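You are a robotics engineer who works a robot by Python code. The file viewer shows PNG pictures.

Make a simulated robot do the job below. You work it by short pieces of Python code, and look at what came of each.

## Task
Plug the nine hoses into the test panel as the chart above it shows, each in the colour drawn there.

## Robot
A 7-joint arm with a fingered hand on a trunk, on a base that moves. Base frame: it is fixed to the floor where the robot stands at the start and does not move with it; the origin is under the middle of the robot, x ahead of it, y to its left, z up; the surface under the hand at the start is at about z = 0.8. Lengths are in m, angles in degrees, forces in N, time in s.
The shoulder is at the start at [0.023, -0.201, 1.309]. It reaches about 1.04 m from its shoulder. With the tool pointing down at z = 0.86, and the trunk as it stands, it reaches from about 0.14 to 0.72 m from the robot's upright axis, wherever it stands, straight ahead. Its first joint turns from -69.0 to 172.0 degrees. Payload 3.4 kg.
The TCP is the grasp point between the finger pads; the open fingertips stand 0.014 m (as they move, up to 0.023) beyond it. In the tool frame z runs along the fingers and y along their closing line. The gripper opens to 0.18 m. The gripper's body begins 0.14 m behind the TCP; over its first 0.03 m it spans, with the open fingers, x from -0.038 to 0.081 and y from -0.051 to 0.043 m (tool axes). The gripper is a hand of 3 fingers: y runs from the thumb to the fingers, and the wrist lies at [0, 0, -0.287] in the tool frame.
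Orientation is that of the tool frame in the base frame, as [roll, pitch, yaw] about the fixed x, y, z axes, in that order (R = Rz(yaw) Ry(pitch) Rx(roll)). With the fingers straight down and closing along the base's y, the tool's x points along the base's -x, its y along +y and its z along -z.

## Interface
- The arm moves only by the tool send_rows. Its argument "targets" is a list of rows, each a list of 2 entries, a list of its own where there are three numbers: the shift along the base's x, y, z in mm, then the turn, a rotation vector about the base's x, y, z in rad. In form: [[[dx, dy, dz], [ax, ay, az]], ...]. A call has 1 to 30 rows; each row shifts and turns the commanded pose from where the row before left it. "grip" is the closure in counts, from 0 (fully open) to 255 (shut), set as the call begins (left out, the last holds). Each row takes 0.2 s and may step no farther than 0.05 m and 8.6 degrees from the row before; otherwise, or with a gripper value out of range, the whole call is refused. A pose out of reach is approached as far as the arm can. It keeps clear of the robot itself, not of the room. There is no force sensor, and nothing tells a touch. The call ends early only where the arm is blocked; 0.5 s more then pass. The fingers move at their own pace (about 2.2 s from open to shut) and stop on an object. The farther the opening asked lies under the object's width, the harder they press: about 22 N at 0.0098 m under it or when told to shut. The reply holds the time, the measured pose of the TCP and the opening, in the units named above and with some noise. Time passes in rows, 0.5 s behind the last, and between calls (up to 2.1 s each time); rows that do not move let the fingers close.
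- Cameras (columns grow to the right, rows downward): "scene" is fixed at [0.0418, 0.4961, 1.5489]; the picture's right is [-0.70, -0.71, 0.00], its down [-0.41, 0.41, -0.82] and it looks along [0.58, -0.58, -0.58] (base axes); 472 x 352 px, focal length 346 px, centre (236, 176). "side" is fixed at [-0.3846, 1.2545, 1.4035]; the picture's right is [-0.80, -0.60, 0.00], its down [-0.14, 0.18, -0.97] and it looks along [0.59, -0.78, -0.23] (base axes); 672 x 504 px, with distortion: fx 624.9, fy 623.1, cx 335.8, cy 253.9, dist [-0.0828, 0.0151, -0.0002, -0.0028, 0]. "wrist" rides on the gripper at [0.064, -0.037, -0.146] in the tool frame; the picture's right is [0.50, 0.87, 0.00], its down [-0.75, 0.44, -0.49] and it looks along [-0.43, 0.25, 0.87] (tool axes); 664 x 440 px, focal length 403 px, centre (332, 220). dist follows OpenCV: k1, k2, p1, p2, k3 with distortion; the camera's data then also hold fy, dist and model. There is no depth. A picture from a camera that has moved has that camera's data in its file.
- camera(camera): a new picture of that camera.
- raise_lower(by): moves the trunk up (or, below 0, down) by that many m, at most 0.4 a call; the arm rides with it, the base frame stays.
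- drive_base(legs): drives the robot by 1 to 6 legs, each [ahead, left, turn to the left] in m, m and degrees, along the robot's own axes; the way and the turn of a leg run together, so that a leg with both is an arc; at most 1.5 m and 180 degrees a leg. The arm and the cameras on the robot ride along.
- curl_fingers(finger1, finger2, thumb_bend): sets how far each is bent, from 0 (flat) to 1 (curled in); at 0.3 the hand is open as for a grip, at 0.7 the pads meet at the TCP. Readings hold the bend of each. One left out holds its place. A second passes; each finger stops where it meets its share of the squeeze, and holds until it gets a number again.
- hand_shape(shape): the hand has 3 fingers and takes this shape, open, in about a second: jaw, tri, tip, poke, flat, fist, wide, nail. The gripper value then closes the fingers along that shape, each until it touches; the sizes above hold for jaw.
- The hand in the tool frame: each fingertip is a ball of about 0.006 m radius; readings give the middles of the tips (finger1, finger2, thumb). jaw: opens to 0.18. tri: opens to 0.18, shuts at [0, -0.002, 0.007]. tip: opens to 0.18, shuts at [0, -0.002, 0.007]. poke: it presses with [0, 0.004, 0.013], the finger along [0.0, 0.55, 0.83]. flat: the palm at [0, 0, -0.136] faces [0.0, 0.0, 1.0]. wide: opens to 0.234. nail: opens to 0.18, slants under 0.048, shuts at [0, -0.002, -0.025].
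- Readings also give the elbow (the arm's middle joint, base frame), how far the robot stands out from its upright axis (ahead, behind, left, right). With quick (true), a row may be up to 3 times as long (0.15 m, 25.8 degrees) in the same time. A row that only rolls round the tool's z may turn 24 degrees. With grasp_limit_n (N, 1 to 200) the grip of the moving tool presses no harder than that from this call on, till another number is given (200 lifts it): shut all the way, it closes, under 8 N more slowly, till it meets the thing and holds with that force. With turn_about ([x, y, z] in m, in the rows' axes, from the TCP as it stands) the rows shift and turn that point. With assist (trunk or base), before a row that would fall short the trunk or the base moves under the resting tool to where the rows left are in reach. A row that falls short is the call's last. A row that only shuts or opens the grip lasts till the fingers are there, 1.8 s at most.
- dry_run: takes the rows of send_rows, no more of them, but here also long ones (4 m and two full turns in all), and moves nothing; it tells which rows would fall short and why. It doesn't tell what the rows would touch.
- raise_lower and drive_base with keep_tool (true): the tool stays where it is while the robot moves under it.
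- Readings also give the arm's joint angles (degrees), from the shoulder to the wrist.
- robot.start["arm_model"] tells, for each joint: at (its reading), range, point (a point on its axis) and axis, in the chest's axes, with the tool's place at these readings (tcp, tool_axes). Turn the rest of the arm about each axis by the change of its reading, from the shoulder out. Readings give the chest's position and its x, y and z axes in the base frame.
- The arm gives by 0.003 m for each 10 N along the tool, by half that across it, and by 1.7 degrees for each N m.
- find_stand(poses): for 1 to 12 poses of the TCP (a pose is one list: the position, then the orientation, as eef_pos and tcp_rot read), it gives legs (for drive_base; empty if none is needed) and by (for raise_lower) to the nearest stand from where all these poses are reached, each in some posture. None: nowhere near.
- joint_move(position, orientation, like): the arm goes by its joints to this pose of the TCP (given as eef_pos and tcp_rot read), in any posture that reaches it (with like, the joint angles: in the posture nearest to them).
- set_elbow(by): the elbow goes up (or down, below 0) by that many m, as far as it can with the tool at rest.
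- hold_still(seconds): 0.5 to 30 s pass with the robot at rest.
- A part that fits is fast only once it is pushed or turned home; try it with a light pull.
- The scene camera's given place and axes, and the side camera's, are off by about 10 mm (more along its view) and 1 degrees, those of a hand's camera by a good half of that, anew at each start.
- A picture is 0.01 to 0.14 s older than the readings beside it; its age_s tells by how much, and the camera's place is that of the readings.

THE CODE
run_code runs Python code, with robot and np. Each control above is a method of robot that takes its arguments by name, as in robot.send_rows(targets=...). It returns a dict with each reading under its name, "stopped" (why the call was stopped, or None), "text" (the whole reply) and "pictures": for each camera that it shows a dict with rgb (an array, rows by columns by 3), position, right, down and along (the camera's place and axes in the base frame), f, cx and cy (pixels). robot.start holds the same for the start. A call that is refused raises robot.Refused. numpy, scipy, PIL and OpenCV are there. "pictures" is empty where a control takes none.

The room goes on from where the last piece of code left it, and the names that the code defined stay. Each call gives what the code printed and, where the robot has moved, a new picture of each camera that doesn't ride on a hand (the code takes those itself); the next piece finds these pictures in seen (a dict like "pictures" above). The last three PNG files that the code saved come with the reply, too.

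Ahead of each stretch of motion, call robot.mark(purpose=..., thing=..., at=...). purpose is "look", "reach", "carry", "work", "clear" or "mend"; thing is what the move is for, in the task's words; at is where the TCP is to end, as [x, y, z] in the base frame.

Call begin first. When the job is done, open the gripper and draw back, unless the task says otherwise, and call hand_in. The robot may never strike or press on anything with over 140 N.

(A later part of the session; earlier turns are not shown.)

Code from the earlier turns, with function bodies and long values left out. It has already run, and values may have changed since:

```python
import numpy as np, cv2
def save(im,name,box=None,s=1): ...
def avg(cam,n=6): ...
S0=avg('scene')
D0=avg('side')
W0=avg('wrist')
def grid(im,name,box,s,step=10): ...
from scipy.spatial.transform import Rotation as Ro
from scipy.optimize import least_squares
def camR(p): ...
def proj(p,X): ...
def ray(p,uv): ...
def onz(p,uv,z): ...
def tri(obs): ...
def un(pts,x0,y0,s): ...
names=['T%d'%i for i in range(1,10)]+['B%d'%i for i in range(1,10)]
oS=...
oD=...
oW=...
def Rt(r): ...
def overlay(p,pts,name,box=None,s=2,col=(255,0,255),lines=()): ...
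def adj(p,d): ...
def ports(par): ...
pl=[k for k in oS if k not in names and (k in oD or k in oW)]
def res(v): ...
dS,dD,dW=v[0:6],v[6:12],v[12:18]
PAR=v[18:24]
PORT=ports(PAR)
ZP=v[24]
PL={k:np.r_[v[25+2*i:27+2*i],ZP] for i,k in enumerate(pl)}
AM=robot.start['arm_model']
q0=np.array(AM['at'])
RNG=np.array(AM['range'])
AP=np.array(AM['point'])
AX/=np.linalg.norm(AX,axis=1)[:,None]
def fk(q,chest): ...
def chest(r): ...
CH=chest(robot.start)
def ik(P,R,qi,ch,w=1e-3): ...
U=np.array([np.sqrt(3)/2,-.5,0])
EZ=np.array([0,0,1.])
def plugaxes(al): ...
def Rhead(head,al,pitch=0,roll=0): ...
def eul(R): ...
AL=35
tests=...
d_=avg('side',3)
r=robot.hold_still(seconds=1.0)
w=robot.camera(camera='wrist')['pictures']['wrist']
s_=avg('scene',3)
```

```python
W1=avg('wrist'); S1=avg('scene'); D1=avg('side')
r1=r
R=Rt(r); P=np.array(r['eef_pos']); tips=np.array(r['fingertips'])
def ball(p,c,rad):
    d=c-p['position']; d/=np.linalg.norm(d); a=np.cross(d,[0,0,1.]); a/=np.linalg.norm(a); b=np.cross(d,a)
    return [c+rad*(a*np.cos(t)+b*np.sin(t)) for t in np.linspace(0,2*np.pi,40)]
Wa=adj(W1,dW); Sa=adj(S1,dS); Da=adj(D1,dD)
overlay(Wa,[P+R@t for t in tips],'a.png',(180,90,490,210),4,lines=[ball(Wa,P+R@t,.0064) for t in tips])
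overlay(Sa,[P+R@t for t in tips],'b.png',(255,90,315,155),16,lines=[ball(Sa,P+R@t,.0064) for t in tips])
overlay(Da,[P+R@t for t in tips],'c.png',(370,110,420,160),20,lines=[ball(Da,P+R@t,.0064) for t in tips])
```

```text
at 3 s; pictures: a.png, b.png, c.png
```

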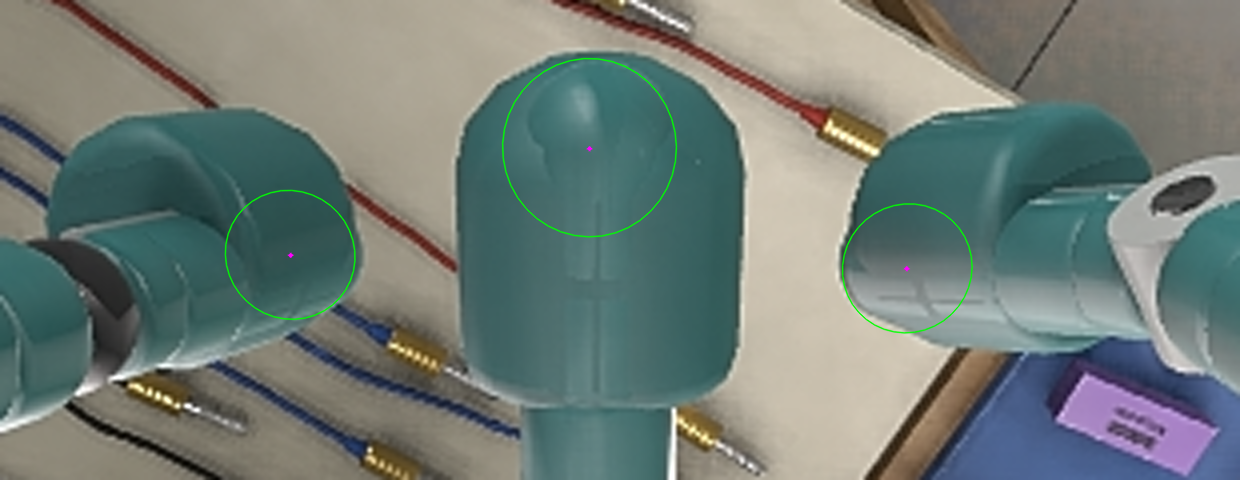

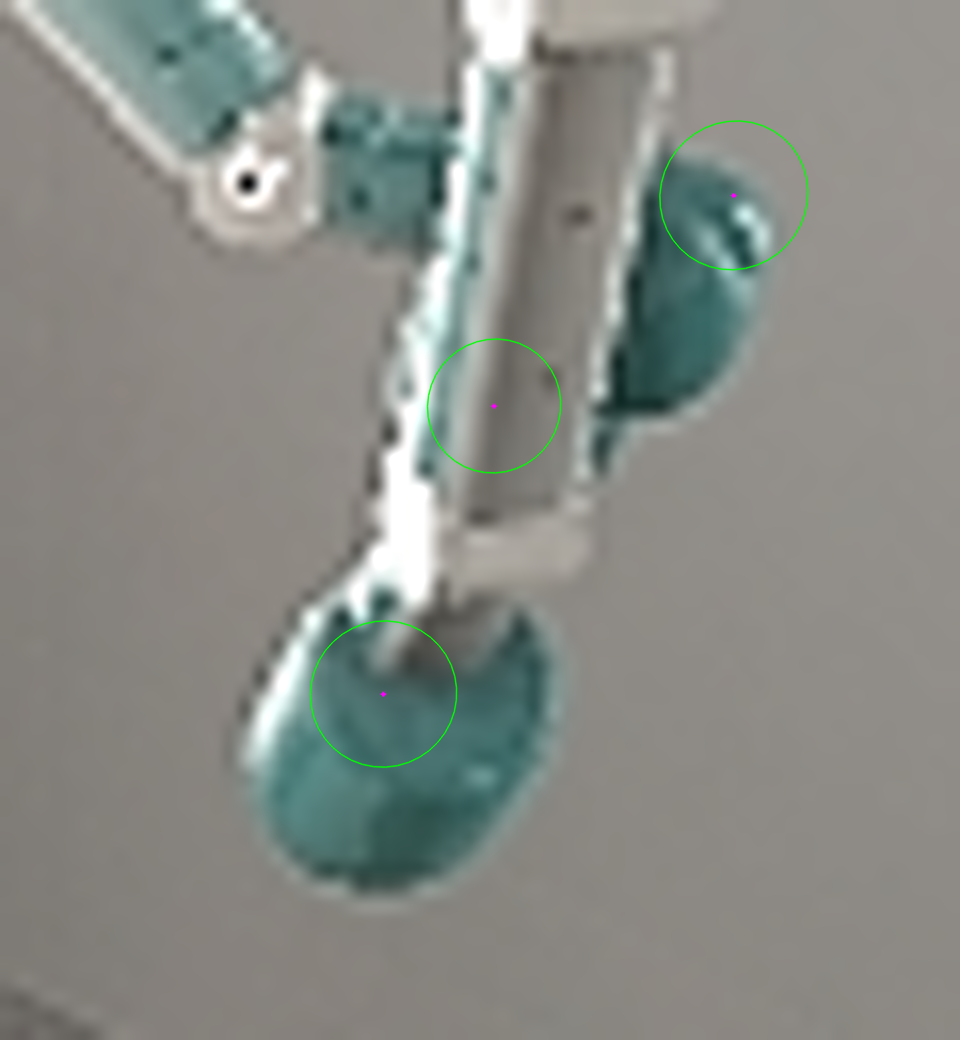

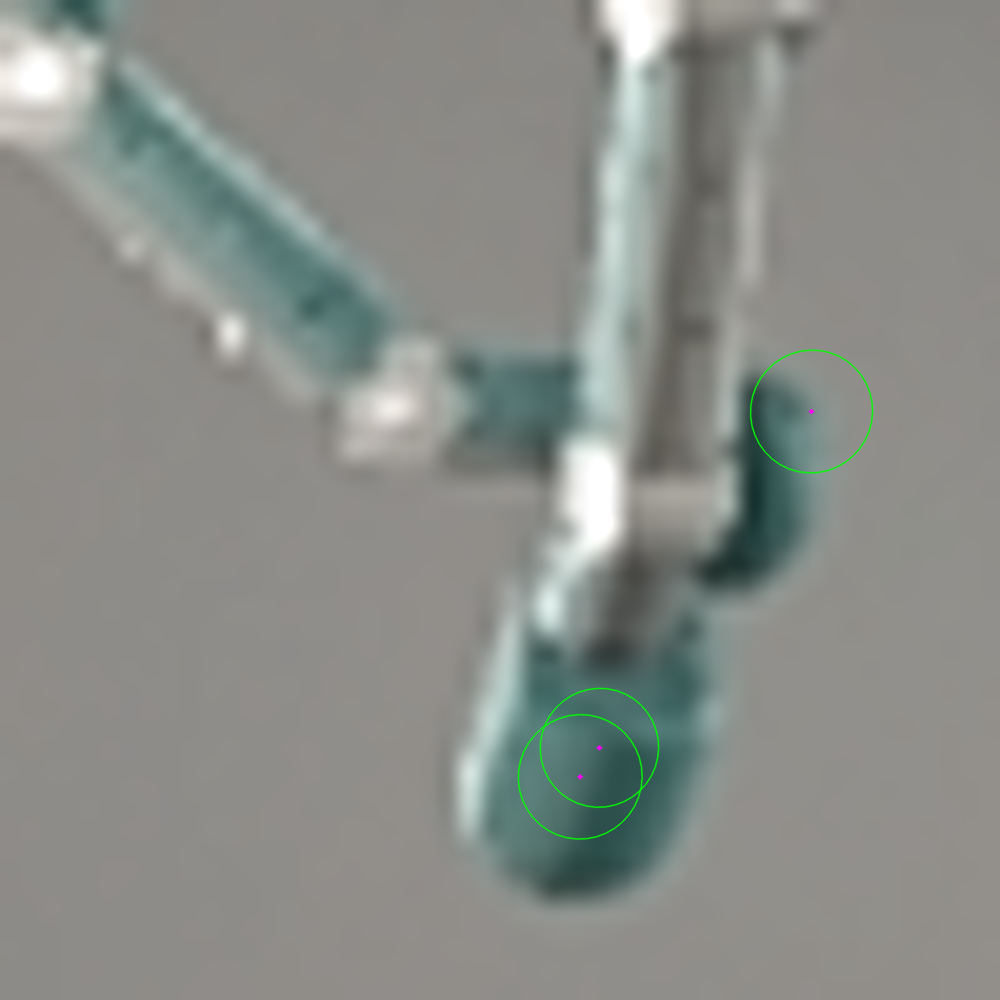

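```python
def plugaxes(al):
    al=np.radians(al); n=np.array([0,-1.,0]); a=n*np.cos(al)+EZ*np.sin(al); h=n*np.sin(al)-EZ*np.cos(al)
    return np.array([a,np.cross(h,a),h]).T
AL=30
tests=[('K1L',[.72,.21,.815],100),('B1',[.77,.17,.845],0),('T9',[.78,-.21,.91],0),('K1R',[.74,-.13,.815],-95),('K3R',[.67,-.275,.815],-90),('R1R',[.5,-.217,.815],-90),('R2R',[.45,-.35,.815],-85),('R3L',[.39,.27,.815],90)]
for dx,dy,dz in((0.08,0.08,-.1),(0.08,0.08,0),(0.05,0.,-.1)):
  ch=(CH[0]+[dx,dy,dz],CH[1]); print(dx,dy,dz)
  for nm,P,hd in tests:
    for qi in (np.array([100,10,-90,80,-70,80,90.]),np.array([70,10,-40,80,-120,80,90.])):
        q,e=ik(np.array(P),Rhead(hd,AL),qi,ch); print('  ',nm,q.round(0),round(e,3),fk(q,ch)[2][3].round(2))
# headings of the plugs, from the wrist picture
save(W1['rgb'],'a.png',(0,0,200,200),6)
```

```text
0.08 0.08 -0.1
   K1L [ 74.  10. -85.  45. -74.  69. -73.] 0.0 [ 0.47 -0.16  1.1 ]
   K1L [  62.    5.  -49.   45. -108.   83.  -73.] 0.0 [ 0.45 -0.13  1.04]
   B1 [  96.    6. -112.   69. -108.   60.   74.] 0.0 [ 0.49 -0.13  1.23]
   B1 [  70.    9.  -71.   73. -139.   82.   59.] 0.0 [ 0.47 -0.15  1.09]
   T9 [  98.   54. -105.   86. -103.   56.   38.] 0.0 [ 0.35 -0.42  1.23]
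   T9 [  62.   51.  -52.   87. -123.   77.   28.] 0.0 [ 0.34 -0.41  1.1 ]
   K1R [  91.   13. -118.   47.  -94.   89.  130.] 0.0 [ 0.48 -0.18  1.2 ]
   K1R [  69.   15.  -61.   52. -146.  111.  120.] 0.0 [ 0.46 -0.2   1.08]
   K3R [  96.   38. -118.   76. -103.   85.  131.] 0.0 [ 0.42 -0.34  1.22]
   K3R [  60.   40.  -57.   80. -142.  112.  115.] 0.0 [ 0.38 -0.35  1.06]
   R1R [  95.   46. -116.  110. -108.   95.  157.] 0.0 [ 0.39 -0.38  1.22]
   R1R [  65.   50.  -77.  112. -124.  115.  146.] 0.0 [ 0.35 -0.4   1.1 ]
   R2R [  91.   72. -111.  121. -121.   95.  137.] 0.0 [ 0.25 -0.48  1.2 ]
   R2R [  43.   72.  -56.  122. -130.  107.  128.] 0.0 [ 0.21 -0.48  1.12]
   R3L [  91.   15. -112.  114. -107.   40.   15.] 0.0 [ 0.48 -0.19  1.2 ]
   R3L [  62.   21.  -83.  114. -116.   67.    0.] 0.0 [ 0.43 -0.23  1.03]
0.08 0.08 0
   K1L [ 67.   5. -87.  33. -72.  64. -83.] 0.0 [ 0.46 -0.12  1.15]
   K1L [  57.    1.  -47.   33. -112.   76.  -83.] 0.0 [ 0.44 -0.1   1.11]
   B1 [  87.    2. -116.   62. -113.   53.   76.] 0.0 [ 0.49 -0.11  1.27]
   B1 [  64.    7.  -74.   66. -145.   73.   59.] 0.0 [ 0.45 -0.14  1.14]
   T9 [  91.   51. -111.   82. -107.   45.   42.] 0.0 [ 0.37 -0.4   1.3 ]
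   T9 [  56.   50.  -56.   84. -126.   66.   29.] 0.0 [ 0.33 -0.4   1.17]
   K1R [  81.    8. -118.   35.  -96.   82.  128.] 0.0 [ 0.48 -0.15  1.23]
   K1R [  64.   11.  -61.   41. -150.   99.  119.] 0.0 [ 0.45 -0.17  1.15]
   K3R [  86.   33. -120.   67. -106.   77.  132.] 0.0 [ 0.44 -0.31  1.27]
   K3R [  54.   36.  -59.   72. -146.  101.  116.] 0.0 [ 0.37 -0.33  1.13]
   R1R [  85.   42. -118.  102. -115.   87.  159.] 0.0 [ 0.41 -0.36  1.26]
   R1R [  41.   45.  -59.  106. -144.  114.  137.] 0.0 [ 0.31 -0.37  1.1 ]
   R2R [  82.   65. -116.  112. -128.   84.  144.] 0.0 [ 0.29 -0.46  1.27]
   R2R [  35.   67.  -60.  114. -140.   98.  130.] 0.0 [ 0.22 -0.47  1.17]
   R3L [  89.    7. -126.  106. -117.   28.   25.] 0.0 [ 0.49 -0.14  1.28]
   R3L [  59.   21.  -93.  106. -122.   55.   -2.] 0.0 [ 0.42 -0.23  1.11]
0.05 0.0 -0.1
   K1L [ 76. -11. -91.  13. -65.  71. -85.] 0.0 [ 0.43 -0.1   1.12]
   K1L [  71.  -13.  -37.   13. -120.   78.  -85.] 0.0 [ 0.43 -0.1   1.11]
   B1 [  92.   -8. -112.   48. -101.   59.   65.] 0.0 [ 0.45 -0.12  1.21]
   B1 [  73.   -5.  -70.   52. -142.   78.   55.] 0.0 [ 0.44 -0.14  1.1 ]
   T9 [  99.   43. -107.   80. -103.   57.   44.] 0.0 [ 0.38 -0.44  1.24]
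   T9 [  67.   41.  -56.   82. -127.   79.   33.] 0.0 [ 0.36 -0.43  1.1 ]
   K1R [  86.   -3. -116.   23.  -93.   92.  122.] 0.0 [ 0.45 -0.15  1.17]
   K1R [  74.   -1.  -60.   29. -150.  104.  117.] 0.0 [ 0.45 -0.17  1.12]
   K3R [  95.   26. -119.   67.  -99.   87.  132.] 0.0 [ 0.43 -0.35  1.22]
   K3R [  64.   28.  -60.   71. -144.  113.  118.] 0.0 [ 0.39 -0.36  1.06]
   R1R [  96.   32. -118.  101. -101.   93.  161.] 0.0 [ 0.42 -0.38  1.23]
   R1R [  71.   37.  -84.  103. -120.  115.  152.] 0.0 [ 0.38 -0.41  1.1 ]
   R2R [  94.   57. -114.  117. -115.   95.  148.] 0.0 [ 0.31 -0.51  1.21]
   R2R [  52.   59.  -63.  119. -131.  115.  135.] 0.0 [ 0.26 -0.52  1.08]
   R3L [  87.    5. -107.   99. -101.   43.    8.] 0.0 [ 0.46 -0.21  1.18]
   R3L [  62.    9.  -82.  100. -116.   68.   -2.] 0.0 [ 0.41 -0.23  1.03]
at 3 s; pictures: a.png
```

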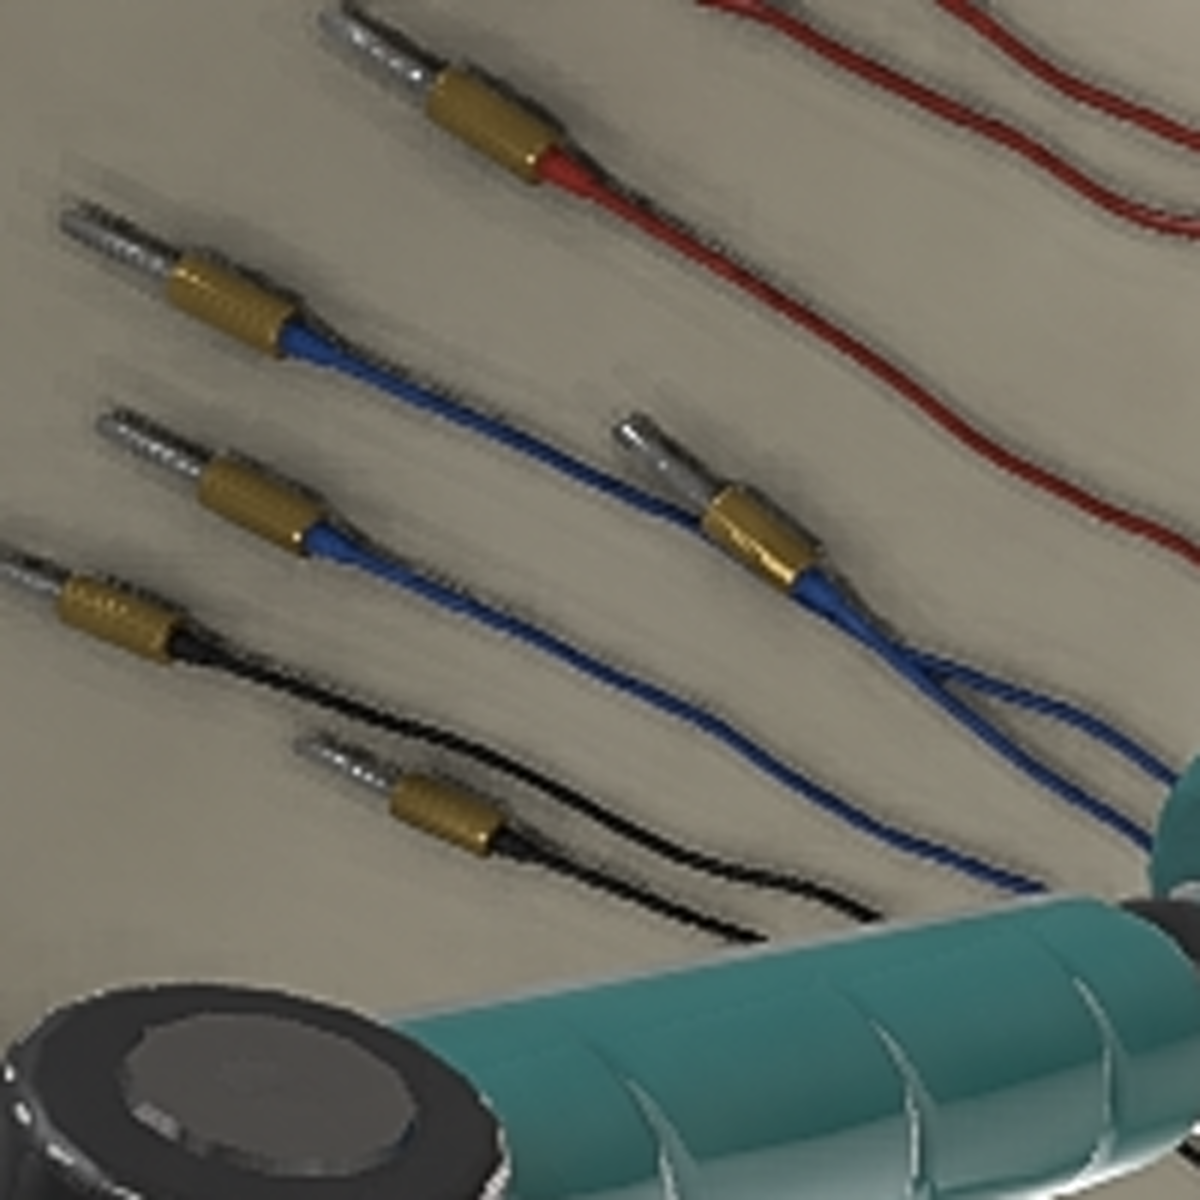

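```python
robot.mark(purpose='reach',thing='black hose',at=[0.740,-0.128,0.815])
r=robot.curl_fingers(finger2=0.58); print(r['bend'],r['fingertips'])
if r['bend'][1]<0.68:
    r=robot.curl_fingers(thumb_bend=1.0); print(r['bend'],r['fingertips'])
r=robot.drive_base(legs=[[0.05,0.16,0]]); print(r['text'])
W2=avg('wrist'); r2=r; save(W2['rgb'],'a.png',s=2)
```

```text
[0.57, 0.64, 0.57] [[0.0309, 0.0181, 0.007], [-0.0176, 0.0097, 0.0038], [0.0004, -0.0358, 0.0074]]
[0.57, 0.57, 0.97] [[0.0309, 0.0181, 0.007], [-0.0299, 0.0175, 0.0076], [-0.0003, 0.032, -0.0206]]
time_s: 8.4
eef_pos: [0.3894, 0.289, 1.3247]
tcp_rot: [179.9, -0.1, 180.0]
gripper_width: 0.0502
shape: fingers
bend: [0.57, 0.57, 1.0]
fingertips: [[0.0309, 0.0181, 0.007], [-0.0299, 0.0175, 0.0076], [0.0004, 0.0527, -0.0378]]
joint angles: [130.5, 8.6, -91.3, 87.4, -50.8, 96.2, 170.5]
elbow: [0.3697, -0.0642, 1.5539]
trunk travel left (down, up): [-0.415, 0.128]
robot x, y, heading: [0.0488, 0.1665, 0.1]
stands out: [0.449, 0.278, 0.266, 0.291]
chest position: [0.056, 0.1621, 1.3089]
chest axes: [[0.9999, 0.0, -0.0135], [0.0, 1.0, 0.0015], [0.0135, -0.0015, 0.9999]]
at 8 s; pictures: scene, side, a.png
```

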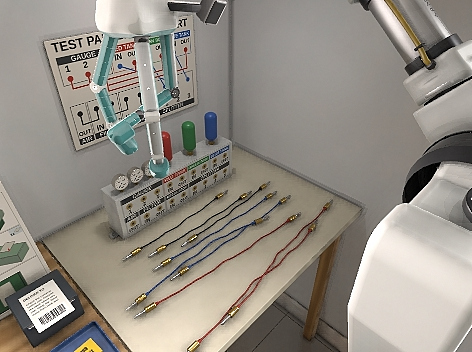

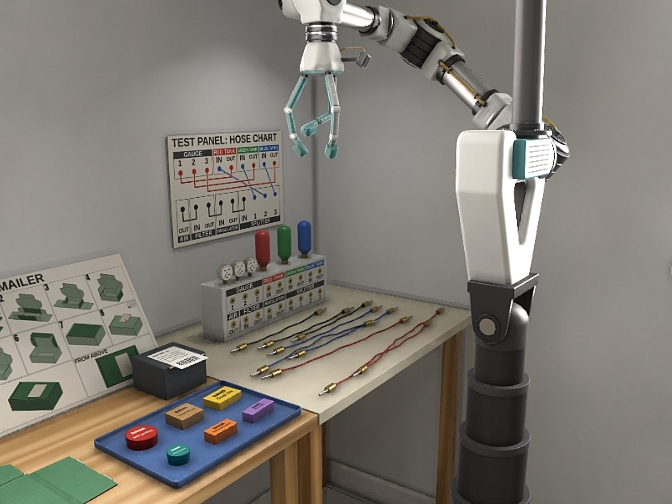

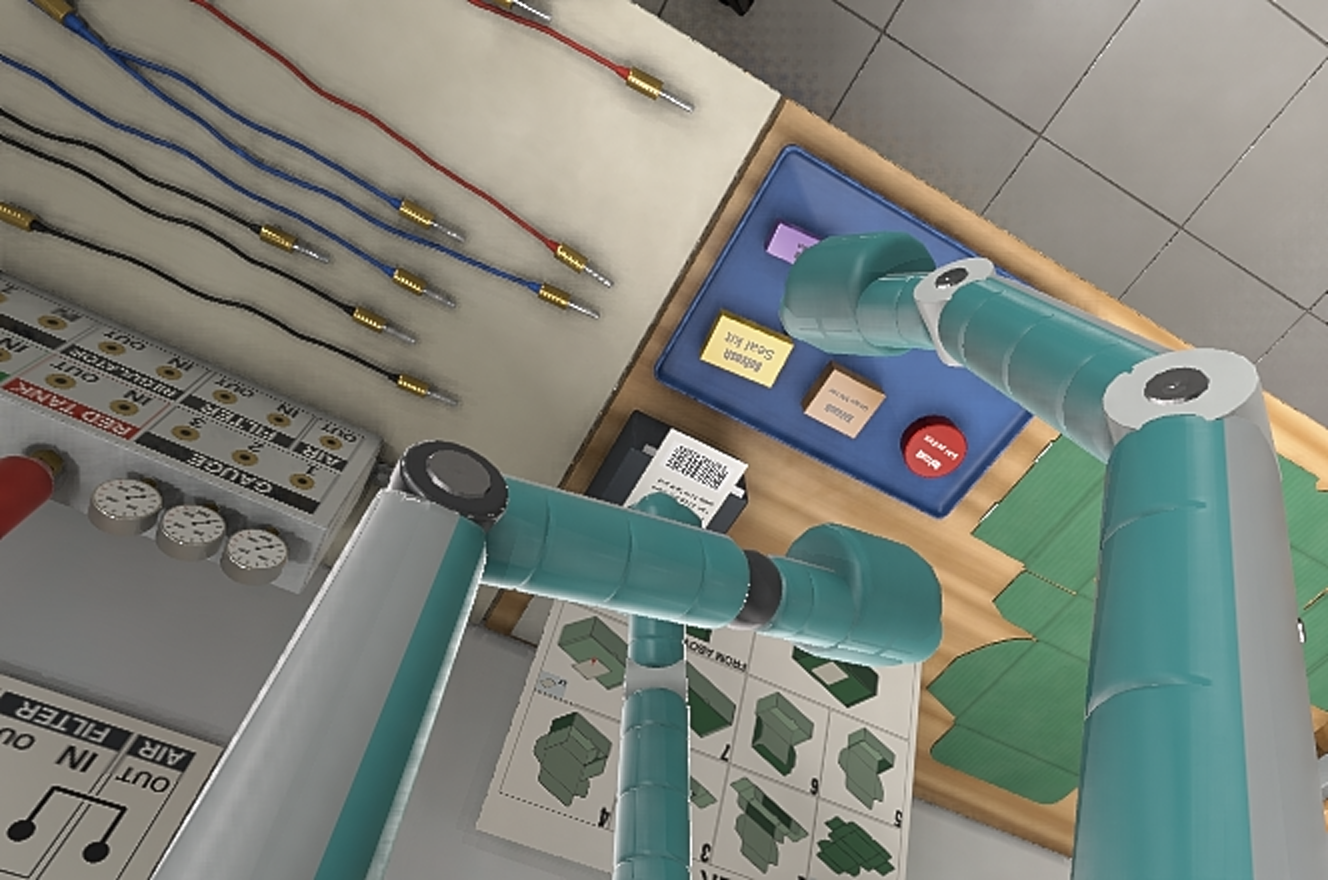

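```python
def toolcam(p,r):
    R=Rt(r); P=np.array(r['eef_pos']); q=dict(p)
    q['position']=R.T@(p['position']-P)
    for k in('right','down','along'): q[k]=R.T@p[k]
    return q
Wt=toolcam(W2,r2); print({k:Wt[k].round(4) for k in('position','right','down','along')})
def onplane(p,uv,n,c):
    d=ray(p,uv); n=np.array(n,float); return p['position']+d*(c-n@p['position'])/(n@d)
t1=np.array([.5,-.866,0]); e1=np.array([.866,.5,0])
for nm,uv,off in(('f1 knuckle',(1178,386),.008),('f1 dip',(953,276),.007)):
    X=onplane(Wt,np.array(uv)/2,t1,off); print(nm,X@e1,X[2])
print('thumb knuckle',onplane(Wt,(226,236),[1,0,0],.008),'dip',onplane(Wt,(381,294),[1,0,0],.004),'pad back',onplane(Wt,(420,263),[1,0,0],0.0),onplane(Wt,(460,277),[1,0,0],0.0))
S2=avg('scene');D2=avg('side')
save(S2['rgb'],'a.png',(80,0,240,190),6); save(D2['rgb'],'b.png',(270,20,390,170),7)
Wa=adj(W0,dW)
for nm,a,b in(('K1R',(235,507),(335,548)),('K1L',(885,772),(805,738)),('K2L',(838,690),(753,654)),('K3L',(728,588),(636,552))):
    A=onz(Wa,np.array(a)/3,ZP);B=onz(Wa,np.array(b)/3,ZP); d=A-B; print(nm,A.round(4),np.degrees(np.arctan2(d[1],d[0])).round(1))
```

```text
{'position': array([ 0.0646, -0.0361, -0.1451]), 'right': array([4.992e-01, 8.665e-01, 3.000e-04]), 'down': array([-0.754 ,  0.4346, -0.4927]), 'along': array([-0.427 ,  0.2457,  0.8703])}
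f1 knuckle 0.06455113214644742 -0.07281567487566154
f1 dip 0.05684043114743321 -0.02369712678853657
thumb knuckle [ 0.008      -0.03278009 -0.06327231] dip [ 0.004       0.01553553 -0.05149972] pad back [ 0.          0.04181892 -0.0125674 ] [ 0.          0.06407138 -0.0072597 ]
K1R [ 0.7442 -0.1677  0.8056] -86.3
K1L [0.7157 0.2534 0.8056] 92.9
K2L [0.6746 0.1975 0.8056] 93.6
K3L [0.6438 0.1065 0.8056] 96.1
at 8 s; pictures: a.png, b.png
```

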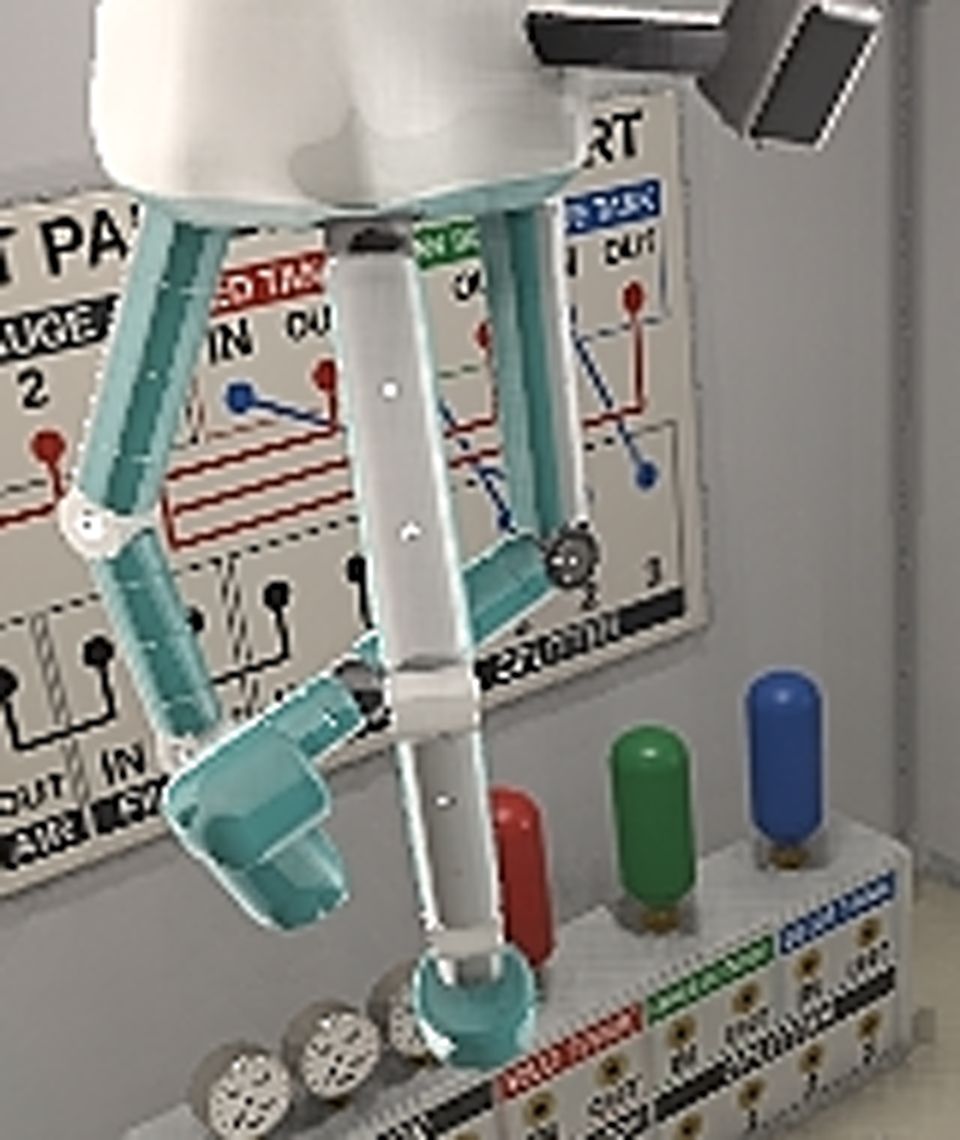

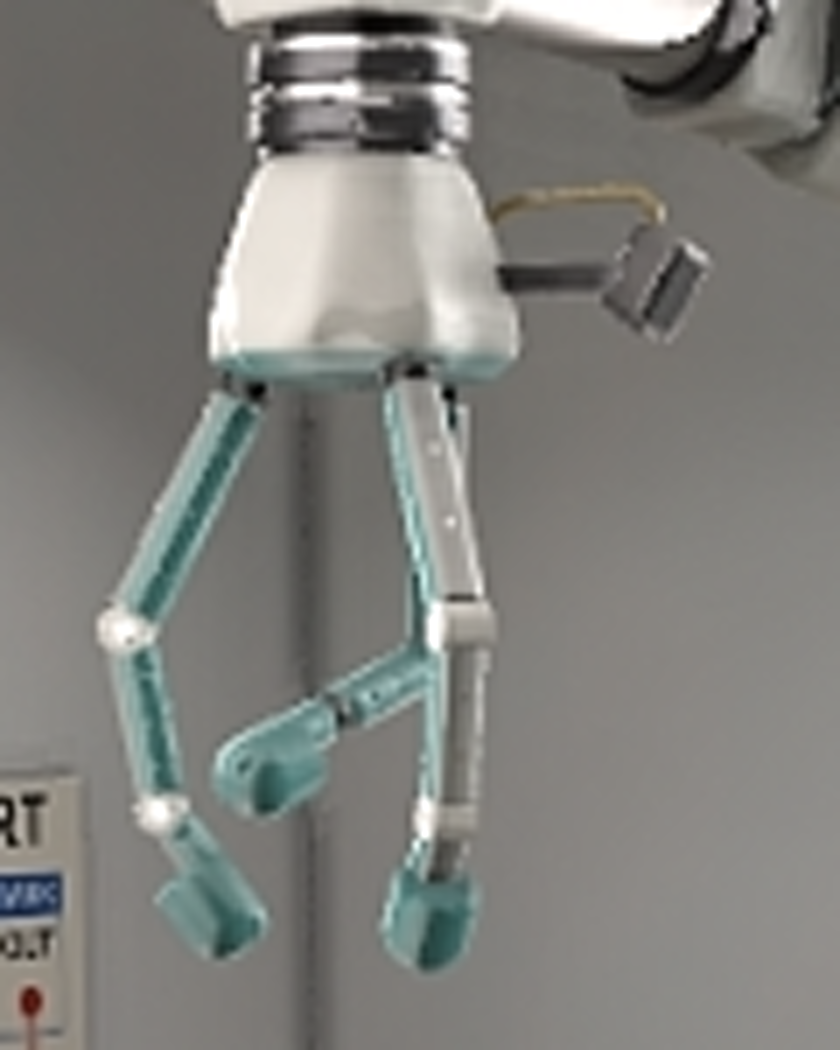

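```python
from scipy.spatial.transform import Slerp
from scipy.interpolate import CubicSpline, PchipInterpolator
AL=25
G=np.array([0,0.0078,0.007])
ST={'r':r2}
def pose(r=None):
    r=r or ST['r']; return np.array(r['eef_pos']),Rt(r)
def mkrows(wps,start=None,v=0.04,wv=7.5,nmin=2,ease=True):
    P0,R0=start or pose()
    Ps=[P0]+[np.array(w[0],float) for w in wps]; Rs=[R0]+[w[1] for w in wps]
    Pd=[Ps[0]];Rd=[Rs[0]]
    for i in range(len(Ps)-1):
        w=Ro.from_matrix(Rs[i+1]@Rs[i].T).as_rotvec()
        n=max(2,int(max(np.linalg.norm(Ps[i+1]-Ps[i])/v,np.degrees(np.linalg.norm(w))/wv)*20))
        for t in np.linspace(0,1,n+1)[1:]:
            Pd.append(Ps[i]+(Ps[i+1]-Ps[i])*t); Rd.append(Ro.from_rotvec(w*t).as_matrix()@Rs[i])
    Pd=np.array(Pd); N=len(Pd)-1
    if len(Ps)>2:   # round the corners
        k=8; ext=np.r_[2*Pd[0]-Pd[k:0:-1],Pd,2*Pd[-1]-Pd[-2:-k-2:-1]] if N>k+1 else None
        if ext is not None: Pd=np.array([np.convolve(ext[:,j],np.ones(2*k+1)/(2*k+1),'valid') for j in range(3)]).T
    n=max(nmin,int(np.ceil(N/20))+(1 if ease else 0))
    wt=np.ones(n)
    if ease and n>=3: wt[0]=wt[-1]=0.5
    s=np.r_[0,np.cumsum(wt)]/wt.sum()*N
    sl=Slerp(np.arange(N+1),Ro.from_matrix(np.array(Rd)))
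    Pq=np.array([np.interp(s,np.arange(N+1),Pd[:,j]) for j in range(3)]).T; Rq=sl(np.clip(s,0,N))
    return [[((Pq[i+1]-Pq[i])*1000).round(2).tolist(),(Rq[i+1]*Rq[i].inv()).as_rotvec().round(5).tolist()] for i in range(n)]
def brief(r):
    print('t',r['time_s'],'pos',r['eef_pos'],'rot',r['tcp_rot'],'stopped',r['stopped'],'\n  tips',r['fingertips'],r['bend'],'\n  q',r['joint angles'],'elbow',r['elbow'])
def send(rows,quiet=False,**kw):
    for i in range(0,len(rows),30):
        r=robot.send_rows(targets=rows[i:i+30],**kw); ST['r']=r
        if r['stopped']: print(r['text']); break
    if not quiet: brief(r)
    return r
def go(wps,quiet=False,**kw):
    r=send(mkrows(wps,**kw),quiet)
    P,R=pose(r)
    if not quiet: print('  err mm',((P-wps[-1][0])*1000).round(1),'deg',np.degrees(Ro.from_matrix(R@wps[-1][1].T).as_rotvec()).round(2))
    return r
def curl(**kw):
    r=robot.curl_fingers(**kw); ST['r']=r; print('curl',r['fingertips'],r['bend'],r['eef_pos']); return r
def tcp_for(Gw,R): return np.array(Gw)-R@G
Rg=Rhead(-80,AL,roll=4)
print('hand top leans',(Rg@[0,0,-1]).round(3))
Pg=tcp_for([0.740-0.02,-0.128+0.02,0.89],Rg)
curl(finger1=0.635,finger2=0.635)
rows=mkrows([(np.array([0.66,-0.06,1.0]),Rg),(Pg,Rg)])
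print(len(rows),robot.dry_run(targets=rows)['text'])
```

```text
hand top leans [-0.136  0.405  0.904]
curl [[0.0205, 0.0107, 0.0065], [-0.0195, 0.011, 0.007], [0.0004, 0.0527, -0.0378]] [0.63, 0.63, 1.0] [0.3894, 0.2886, 1.3247]
18 every row is in reach
fingertips at the last pose, as now bent (base frame): [[0.699, -0.109, 0.887], [0.738, -0.102, 0.89], [0.707, -0.049, 0.912]]
at 9 s; pictures: scene, side
```

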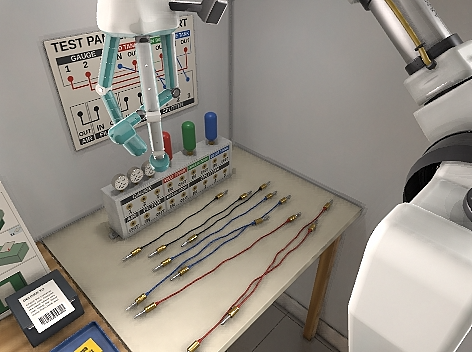

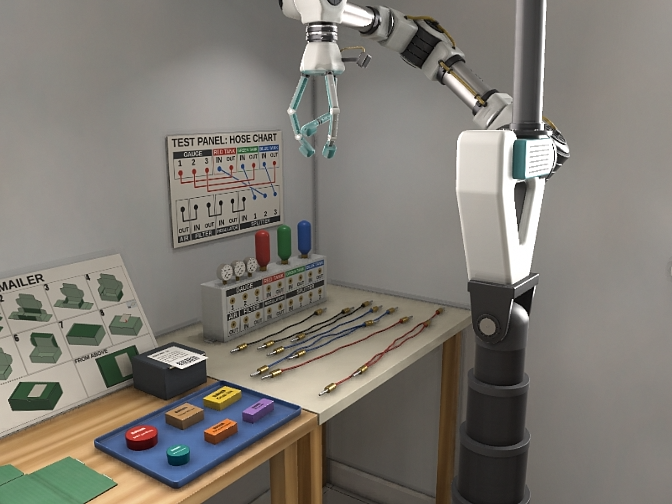

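```python
r=go([(np.array([0.66,-0.06,1.0]),Rg),(Pg,Rg)])
def shot(n=4):
    w=avg('wrist',n); return w
W3=shot(); r3=r; save(W3['rgb'],'a.png',s=2)
```

```text
t 13.7 pos [0.7169, -0.1122, 0.8994] rot [-155.2, 4.1, -170.0] stopped None 
  tips [[0.0205, 0.0107, 0.0065], [-0.0195, 0.011, 0.007], [0.0004, 0.0527, -0.0378]] [0.63, 0.63, 1.0] 
  q [97.5, 26.9, -124.5, 66.2, -96.0, 72.8, 123.4] elbow [0.428, -0.1862, 1.3319]
  err mm [-3.2 -0.  -0.2] deg [ 0.21 -0.06  0.01]
at 14 s; pictures: scene, side, a.png
```

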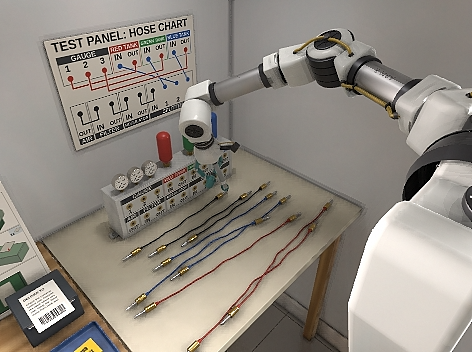

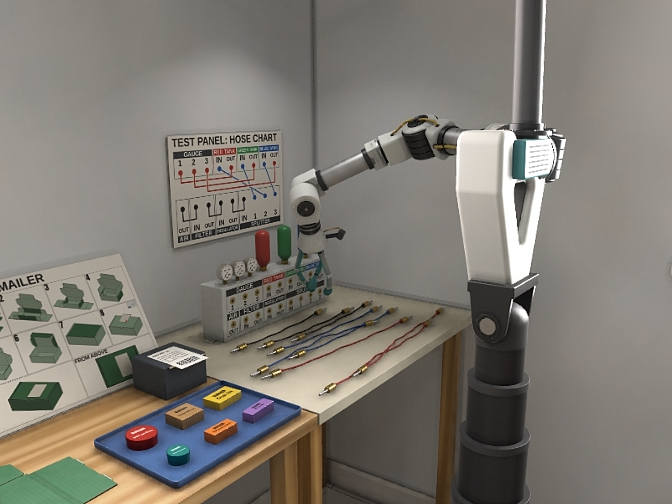

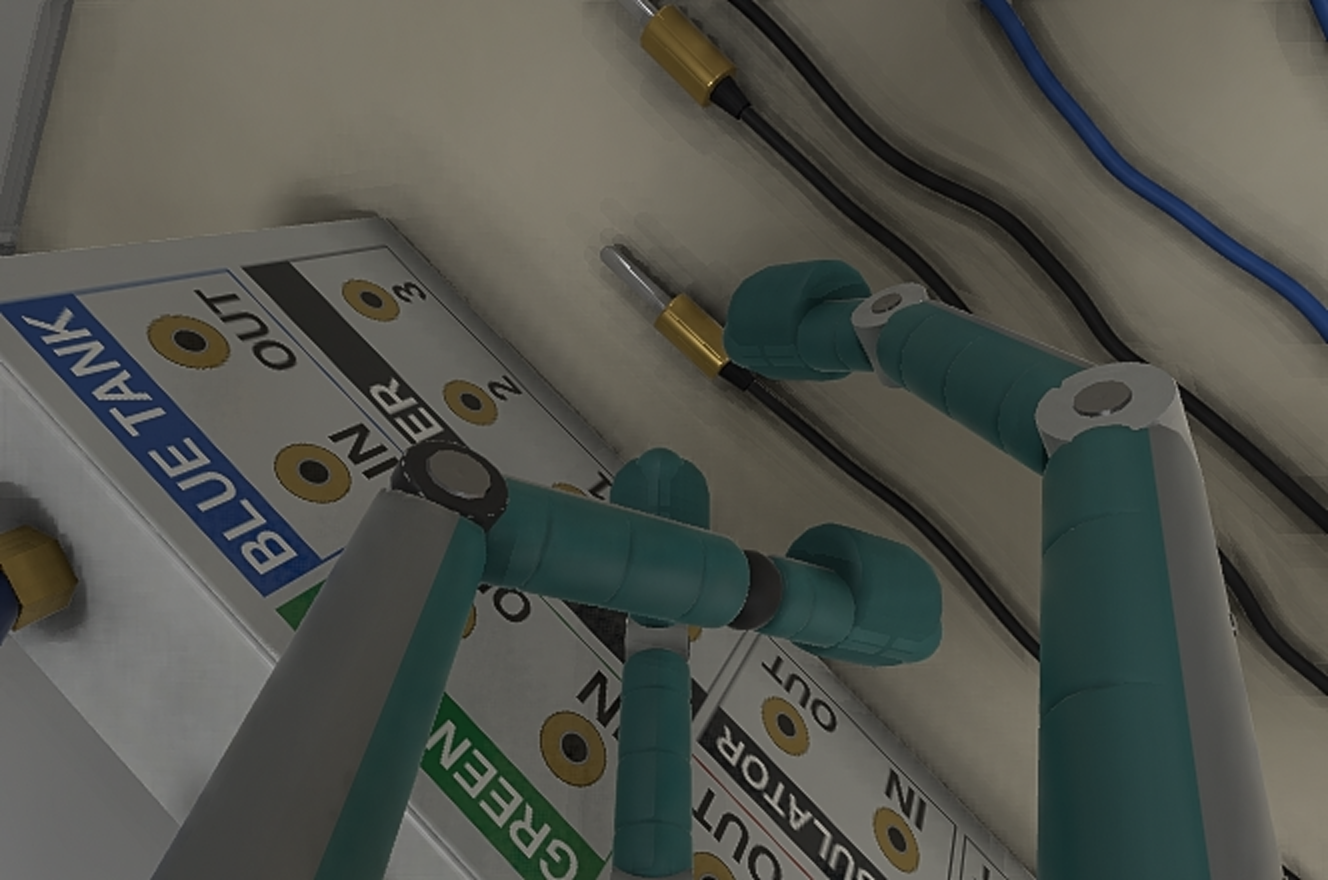

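```python
ps=[robot.camera(camera='wrist')['pictures']['wrist'] for i in range(8)]
print(np.std([p['position'] for p in ps],0),np.std([p['along'] for p in ps],0), np.std([p['rgb'].astype(float) for p in ps],0).mean())
for W,r in((W1,r1),(W2,r2),(W3,r3)):
    t=toolcam(W,r); print(t['position'].round(4),t['along'].round(4),t['right'].round(4))
from scipy.ndimage import map_coordinates, gaussian_filter
def cadj(p,d):
    q=dict(p); C=camR(p); u,_,vt=np.linalg.svd(C); C=u@vt
    q['position']=p['position']+C@d[:3]; C2=C@Ro.from_rotvec(d[3:6]).as_matrix()
    q['right'],q['down'],q['along']=C2.T
    return q
C=camR(W0); HE=np.r_[C.T@dW[:3],C.T@dW[3:]]
def sample(p,X,img=None):
    uv=proj(p,X.reshape(-1,3))-0.5; im=(p['rgb'] if img is None else img).astype(float)
    return np.stack([map_coordinates(im[...,c],[uv[:,1],uv[:,0]],order=1,cval=0) for c in range(3)],-1).reshape(X.shape[:-1]+(3,))
def panel_axes(): yaw=PAR[3]; return np.array([np.cos(yaw),np.sin(yaw),0]),np.array([-np.sin(yaw),np.cos(yaw),0])
def portpatch(p,k,half=0.02,st=0.00025):
    n,e=panel_axes(); g=np.arange(-half,half+st/2,st); A,B=np.meshgrid(g,g)
    X=PORT[k]-A[...,None]*e-B[...,None]*EZ
    return sample(p,X),X
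Wa=cadj(W3,HE)
ims=[portpatch(Wa,k)[0] for k in('T9','T8','B9','B8','T6','B5','B4')]
save(np.clip(np.concatenate(ims,1)*1.6,0,255).astype(np.uint8),'a.png',s=1.3)
save(np.clip(W3['rgb']*1.6,0,255).astype(np.uint8),'b.png',(285,110,395,210),8)
```

```text
[0.00000000e+00 0.00000000e+00 2.22044605e-16] [0.00000000e+00 1.38777878e-17 1.11022302e-16] 4.482020977218246
[ 0.0643 -0.0357 -0.1454] [-0.427   0.2469  0.8699] [ 0.5007  0.8656 -0.    ]
[ 0.0646 -0.0361 -0.1451] [-0.427   0.2457  0.8703] [4.992e-01 8.665e-01 3.000e-04]
[ 0.063  -0.0371 -0.1463] [-0.4262  0.2466  0.8704] [5.015e-01 8.651e-01 6.000e-04]
at 14 s; pictures: a.png, b.png
```

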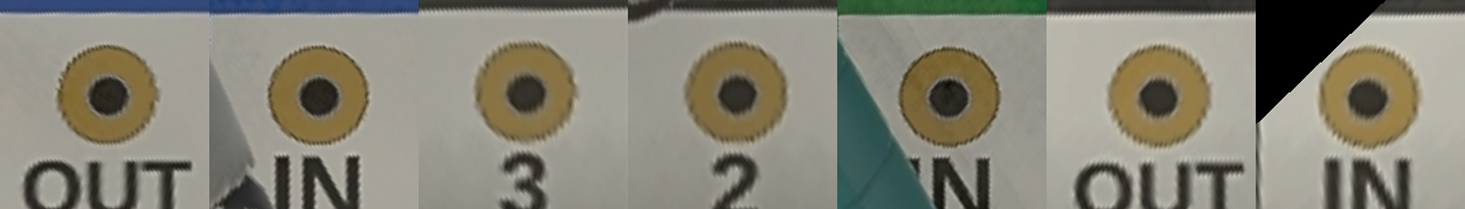

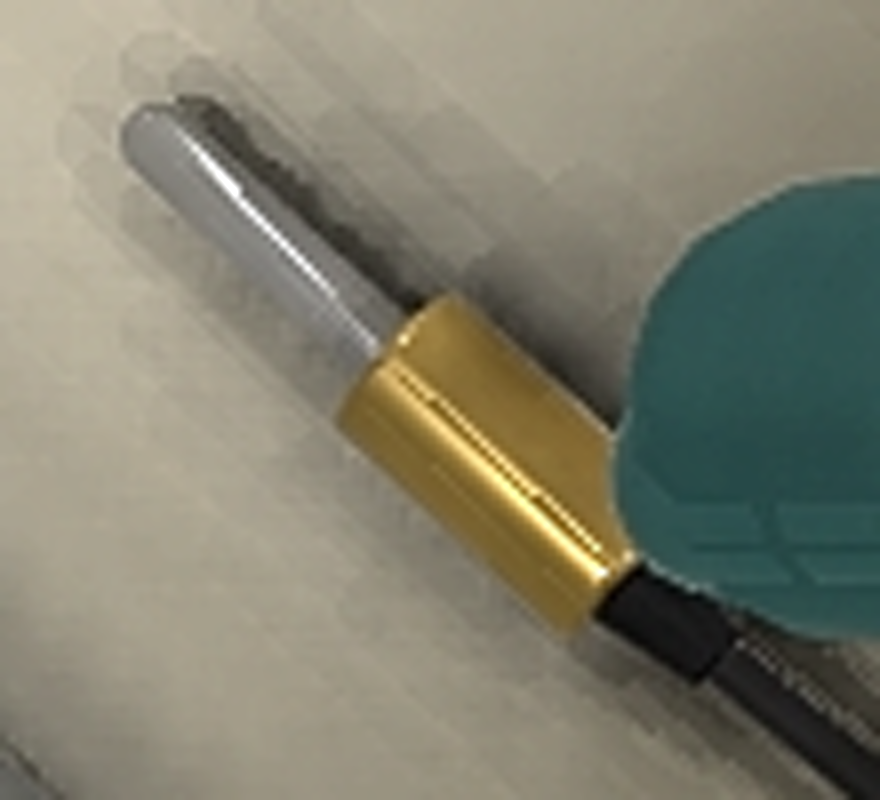

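```python
def find_port(p,k,search=0.006):
    st=0.00025; im,X=portpatch(p,k,0.011+search,st)
    s=im.sum(-1)+30
    yel=(im[...,0]-im[...,2])/s        # brass
    g=np.arange(-0.011,0.011+st/2,st); A,B=np.meshgrid(g,g); rr=np.hypot(A,B)
    T=gaussian_filter(((rr<0.0095)&(rr>0.004)).astype(np.float32),1.5)
    m=cv2.matchTemplate(yel.astype(np.float32),T,cv2.TM_CCOEFF_NORMED)
    i,j=np.unravel_index(m.argmax(),m.shape); sc=m.max()
    if not(0<i<m.shape[0]-1 and 0<j<m.shape[1]-1): return None,0
    di=(m[i-1,j]-m[i+1,j])/(2*(m[i-1,j]-2*m[i,j]+m[i+1,j])); dj=(m[i,j-1]-m[i,j+1])/(2*(m[i,j-1]-2*m[i,j]+m[i,j+1]))
    n,e=panel_axes(); c=(m.shape[0]-1)/2
    Xp=PORT[k]-(j+dj-c)*st*e-(i+di-c)*st*EZ
    return proj(p,Xp)[0],sc
def find_ports(W,thr=0.8,search=0.006):
    p=cadj(W,HE); o={}
    for k in names:
        uv=proj(p,PORT[k])[0]
        if (PORT[k]-p['position'])@p['along']>0.05 and 10<uv[0]<654 and 10<uv[1]<430:
            u,sc=find_port(p,k,search)
            if u is not None and sc>thr: o[k]=u
    return o
VIEWS=[]
for W in(W0,W1,W2,W3):
    o=find_ports(W); print(list(o)); VIEWS.append((W,o))
def BA(verbose=True):
    global HE,PAR,PORT,dS,dD,ZP,PL
    nv=len(VIEWS)
    def res(v):
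        X=ports(v[18:24]); r=[]
        for i,k in enumerate(pl): X[k]=np.r_[v[25+2*i:27+2*i],v[24]+(0.004 if k=='U2R' else 0)]
        for c,o in((adj(S0,v[0:6]),oS),(adj(D0,v[6:12]),oD)):
            ks=[k for k in o if k in X]; sg=np.array([0.2 if k in names else 0.5 for k in ks])[:,None]
            r.append(((proj(c,np.array([X[k] for k in ks]))-np.array([o[k] for k in ks]))/sg).ravel())
        b=25+2*len(pl)
        for i,(W,o) in enumerate(VIEWS):
            d=v[b+6*i:b+6*i+6]; c=cadj(W,v[12:18]+d)
            o=dict(o)
            if i==0: o.update({k:oW[k] for k in oW if k not in names})
            ks=list(o); sg=np.array([0.2 if k in names else 0.5 for k in ks])[:,None]
            r.append(((proj(c,np.array([X[k] for k in ks]))-np.array([o[k] for k in ks]))/sg).ravel())
            r.append(d/np.r_[[.0005]*3,[.001]*3])
        r.append(v[:18]/np.r_[[.01]*3,[.012]*3,[.01]*3,[.012]*3,[.004]*3,[.007]*3])
        return np.concatenate(r)
    v0=np.r_[dS,dD,HE,PAR,ZP,np.concatenate([PL[k][:2] for k in pl]),np.zeros(6*nv)]
    s=least_squares(res,v0,loss='soft_l1',f_scale=2.0,x_scale=0.001); v=s.x
    sd=np.sqrt(np.diag(np.linalg.inv(s.jac.T@s.jac)))
    dS,dD,HE,PAR,ZP=v[0:6],v[6:12],v[12:18],v[18:24],v[24]; PORT=ports(PAR)
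    PL={k:np.r_[v[25+2*i:27+2*i],ZP] for i,k in enumerate(pl)}
    if verbose: print('cost',round(s.cost,1),len(s.fun),'\nHE',HE.round(4),sd[12:18].round(4),'\nPAR',v[18:25].round(4),sd[18:25].round(4),'\nS',dS.round(4),'D',dD.round(4)); print((v[25+2*len(pl):].reshape(-1,6)[-5:]*1000).round(1))
BA()
```

```text
[]
[]
[]
['T6', 'T8', 'T9', 'B4', 'B5', 'B8', 'B9']
Traceback (most recent call last):
  File "code18", line 51, in <module>
    BA()
    ~~^^
  File "code18", line 46, in BA
    s=least_squares(res,v0,loss='soft_l1',f_scale=2.0,x_scale=0.001); v=s.x
  File "code18", line 41, in res
    r.append(((proj(c,np.array([X[k] for k in ks]))-np.array([o[k] for k in ks]))/sg).ravel())
               ~~~~^^^^^^^^^^^^^^^^^^^^^^^^^^^^^^^^
  File "code4", line 6, in proj
    X=np.atleast_2d(X); c=(X-p['position'])@camR(p)
                           ~^~~~~~~~~~~~~~
ValueError: operands could not be broadcast together with shapes (1,0) (3,)
at 14 s; pictures: none, as the robot has not moved
```

```python
VIEWS=[]
for W in(W0,W1,W2,W3):
    o=find_ports(W,0.8 if W is W3 else 0.6); print(list(o)); VIEWS.append((W,o))
print({k:(VIEWS[0][1][k]-oW[k]).round(1).tolist() for k in VIEWS[0][1] if k in oW})
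VIEWS=[x for x in VIEWS if x[1]]
BA()
```

```text
['T3', 'T4', 'T5', 'T6', 'T7', 'B8']
['T3', 'T4', 'T5', 'T6']
['T2', 'T3', 'T4', 'T5']
['T6', 'T8', 'T9', 'B4', 'B5', 'B8', 'B9']
{'T3': [-0.1, 0.1], 'T4': [-0.2, 0.1], 'T5': [0.1, 0.2], 'T6': [-0.1, 0.3], 'T7': [0.0, 0.4], 'B8': [0.0, 0.4]}
cost 21.6 246 
HE [ 0.0015  0.001  -0.0028 -0.001  -0.0041 -0.0119] [0.0029 0.0031 0.0033 0.0016 0.0018 0.0019] 
PAR [ 0.7981 -0.0186  0.8404  0.0345  0.048   0.066   0.8071] [0.0036 0.0027 0.0033 0.0023 0.0001 0.0002 0.0034] 
S [ 0.0029 -0.0049  0.0027 -0.0043  0.0088  0.0025] D [ 0.0074  0.0068 -0.007  -0.0048 -0.0051  0.0025]
[[-0.  -0.1  0.   0.6 -0.2 -0.2]
 [-0.2  0.  -0.1 -0.1 -0.7 -0.1]
 [ 0.1  0.1  0.1 -0.3  0.4 -0.4]
 [ 0.1 -0.  -0.  -0.2  0.4  0.5]]
at 14 s; pictures: none, as the robot has not moved
```

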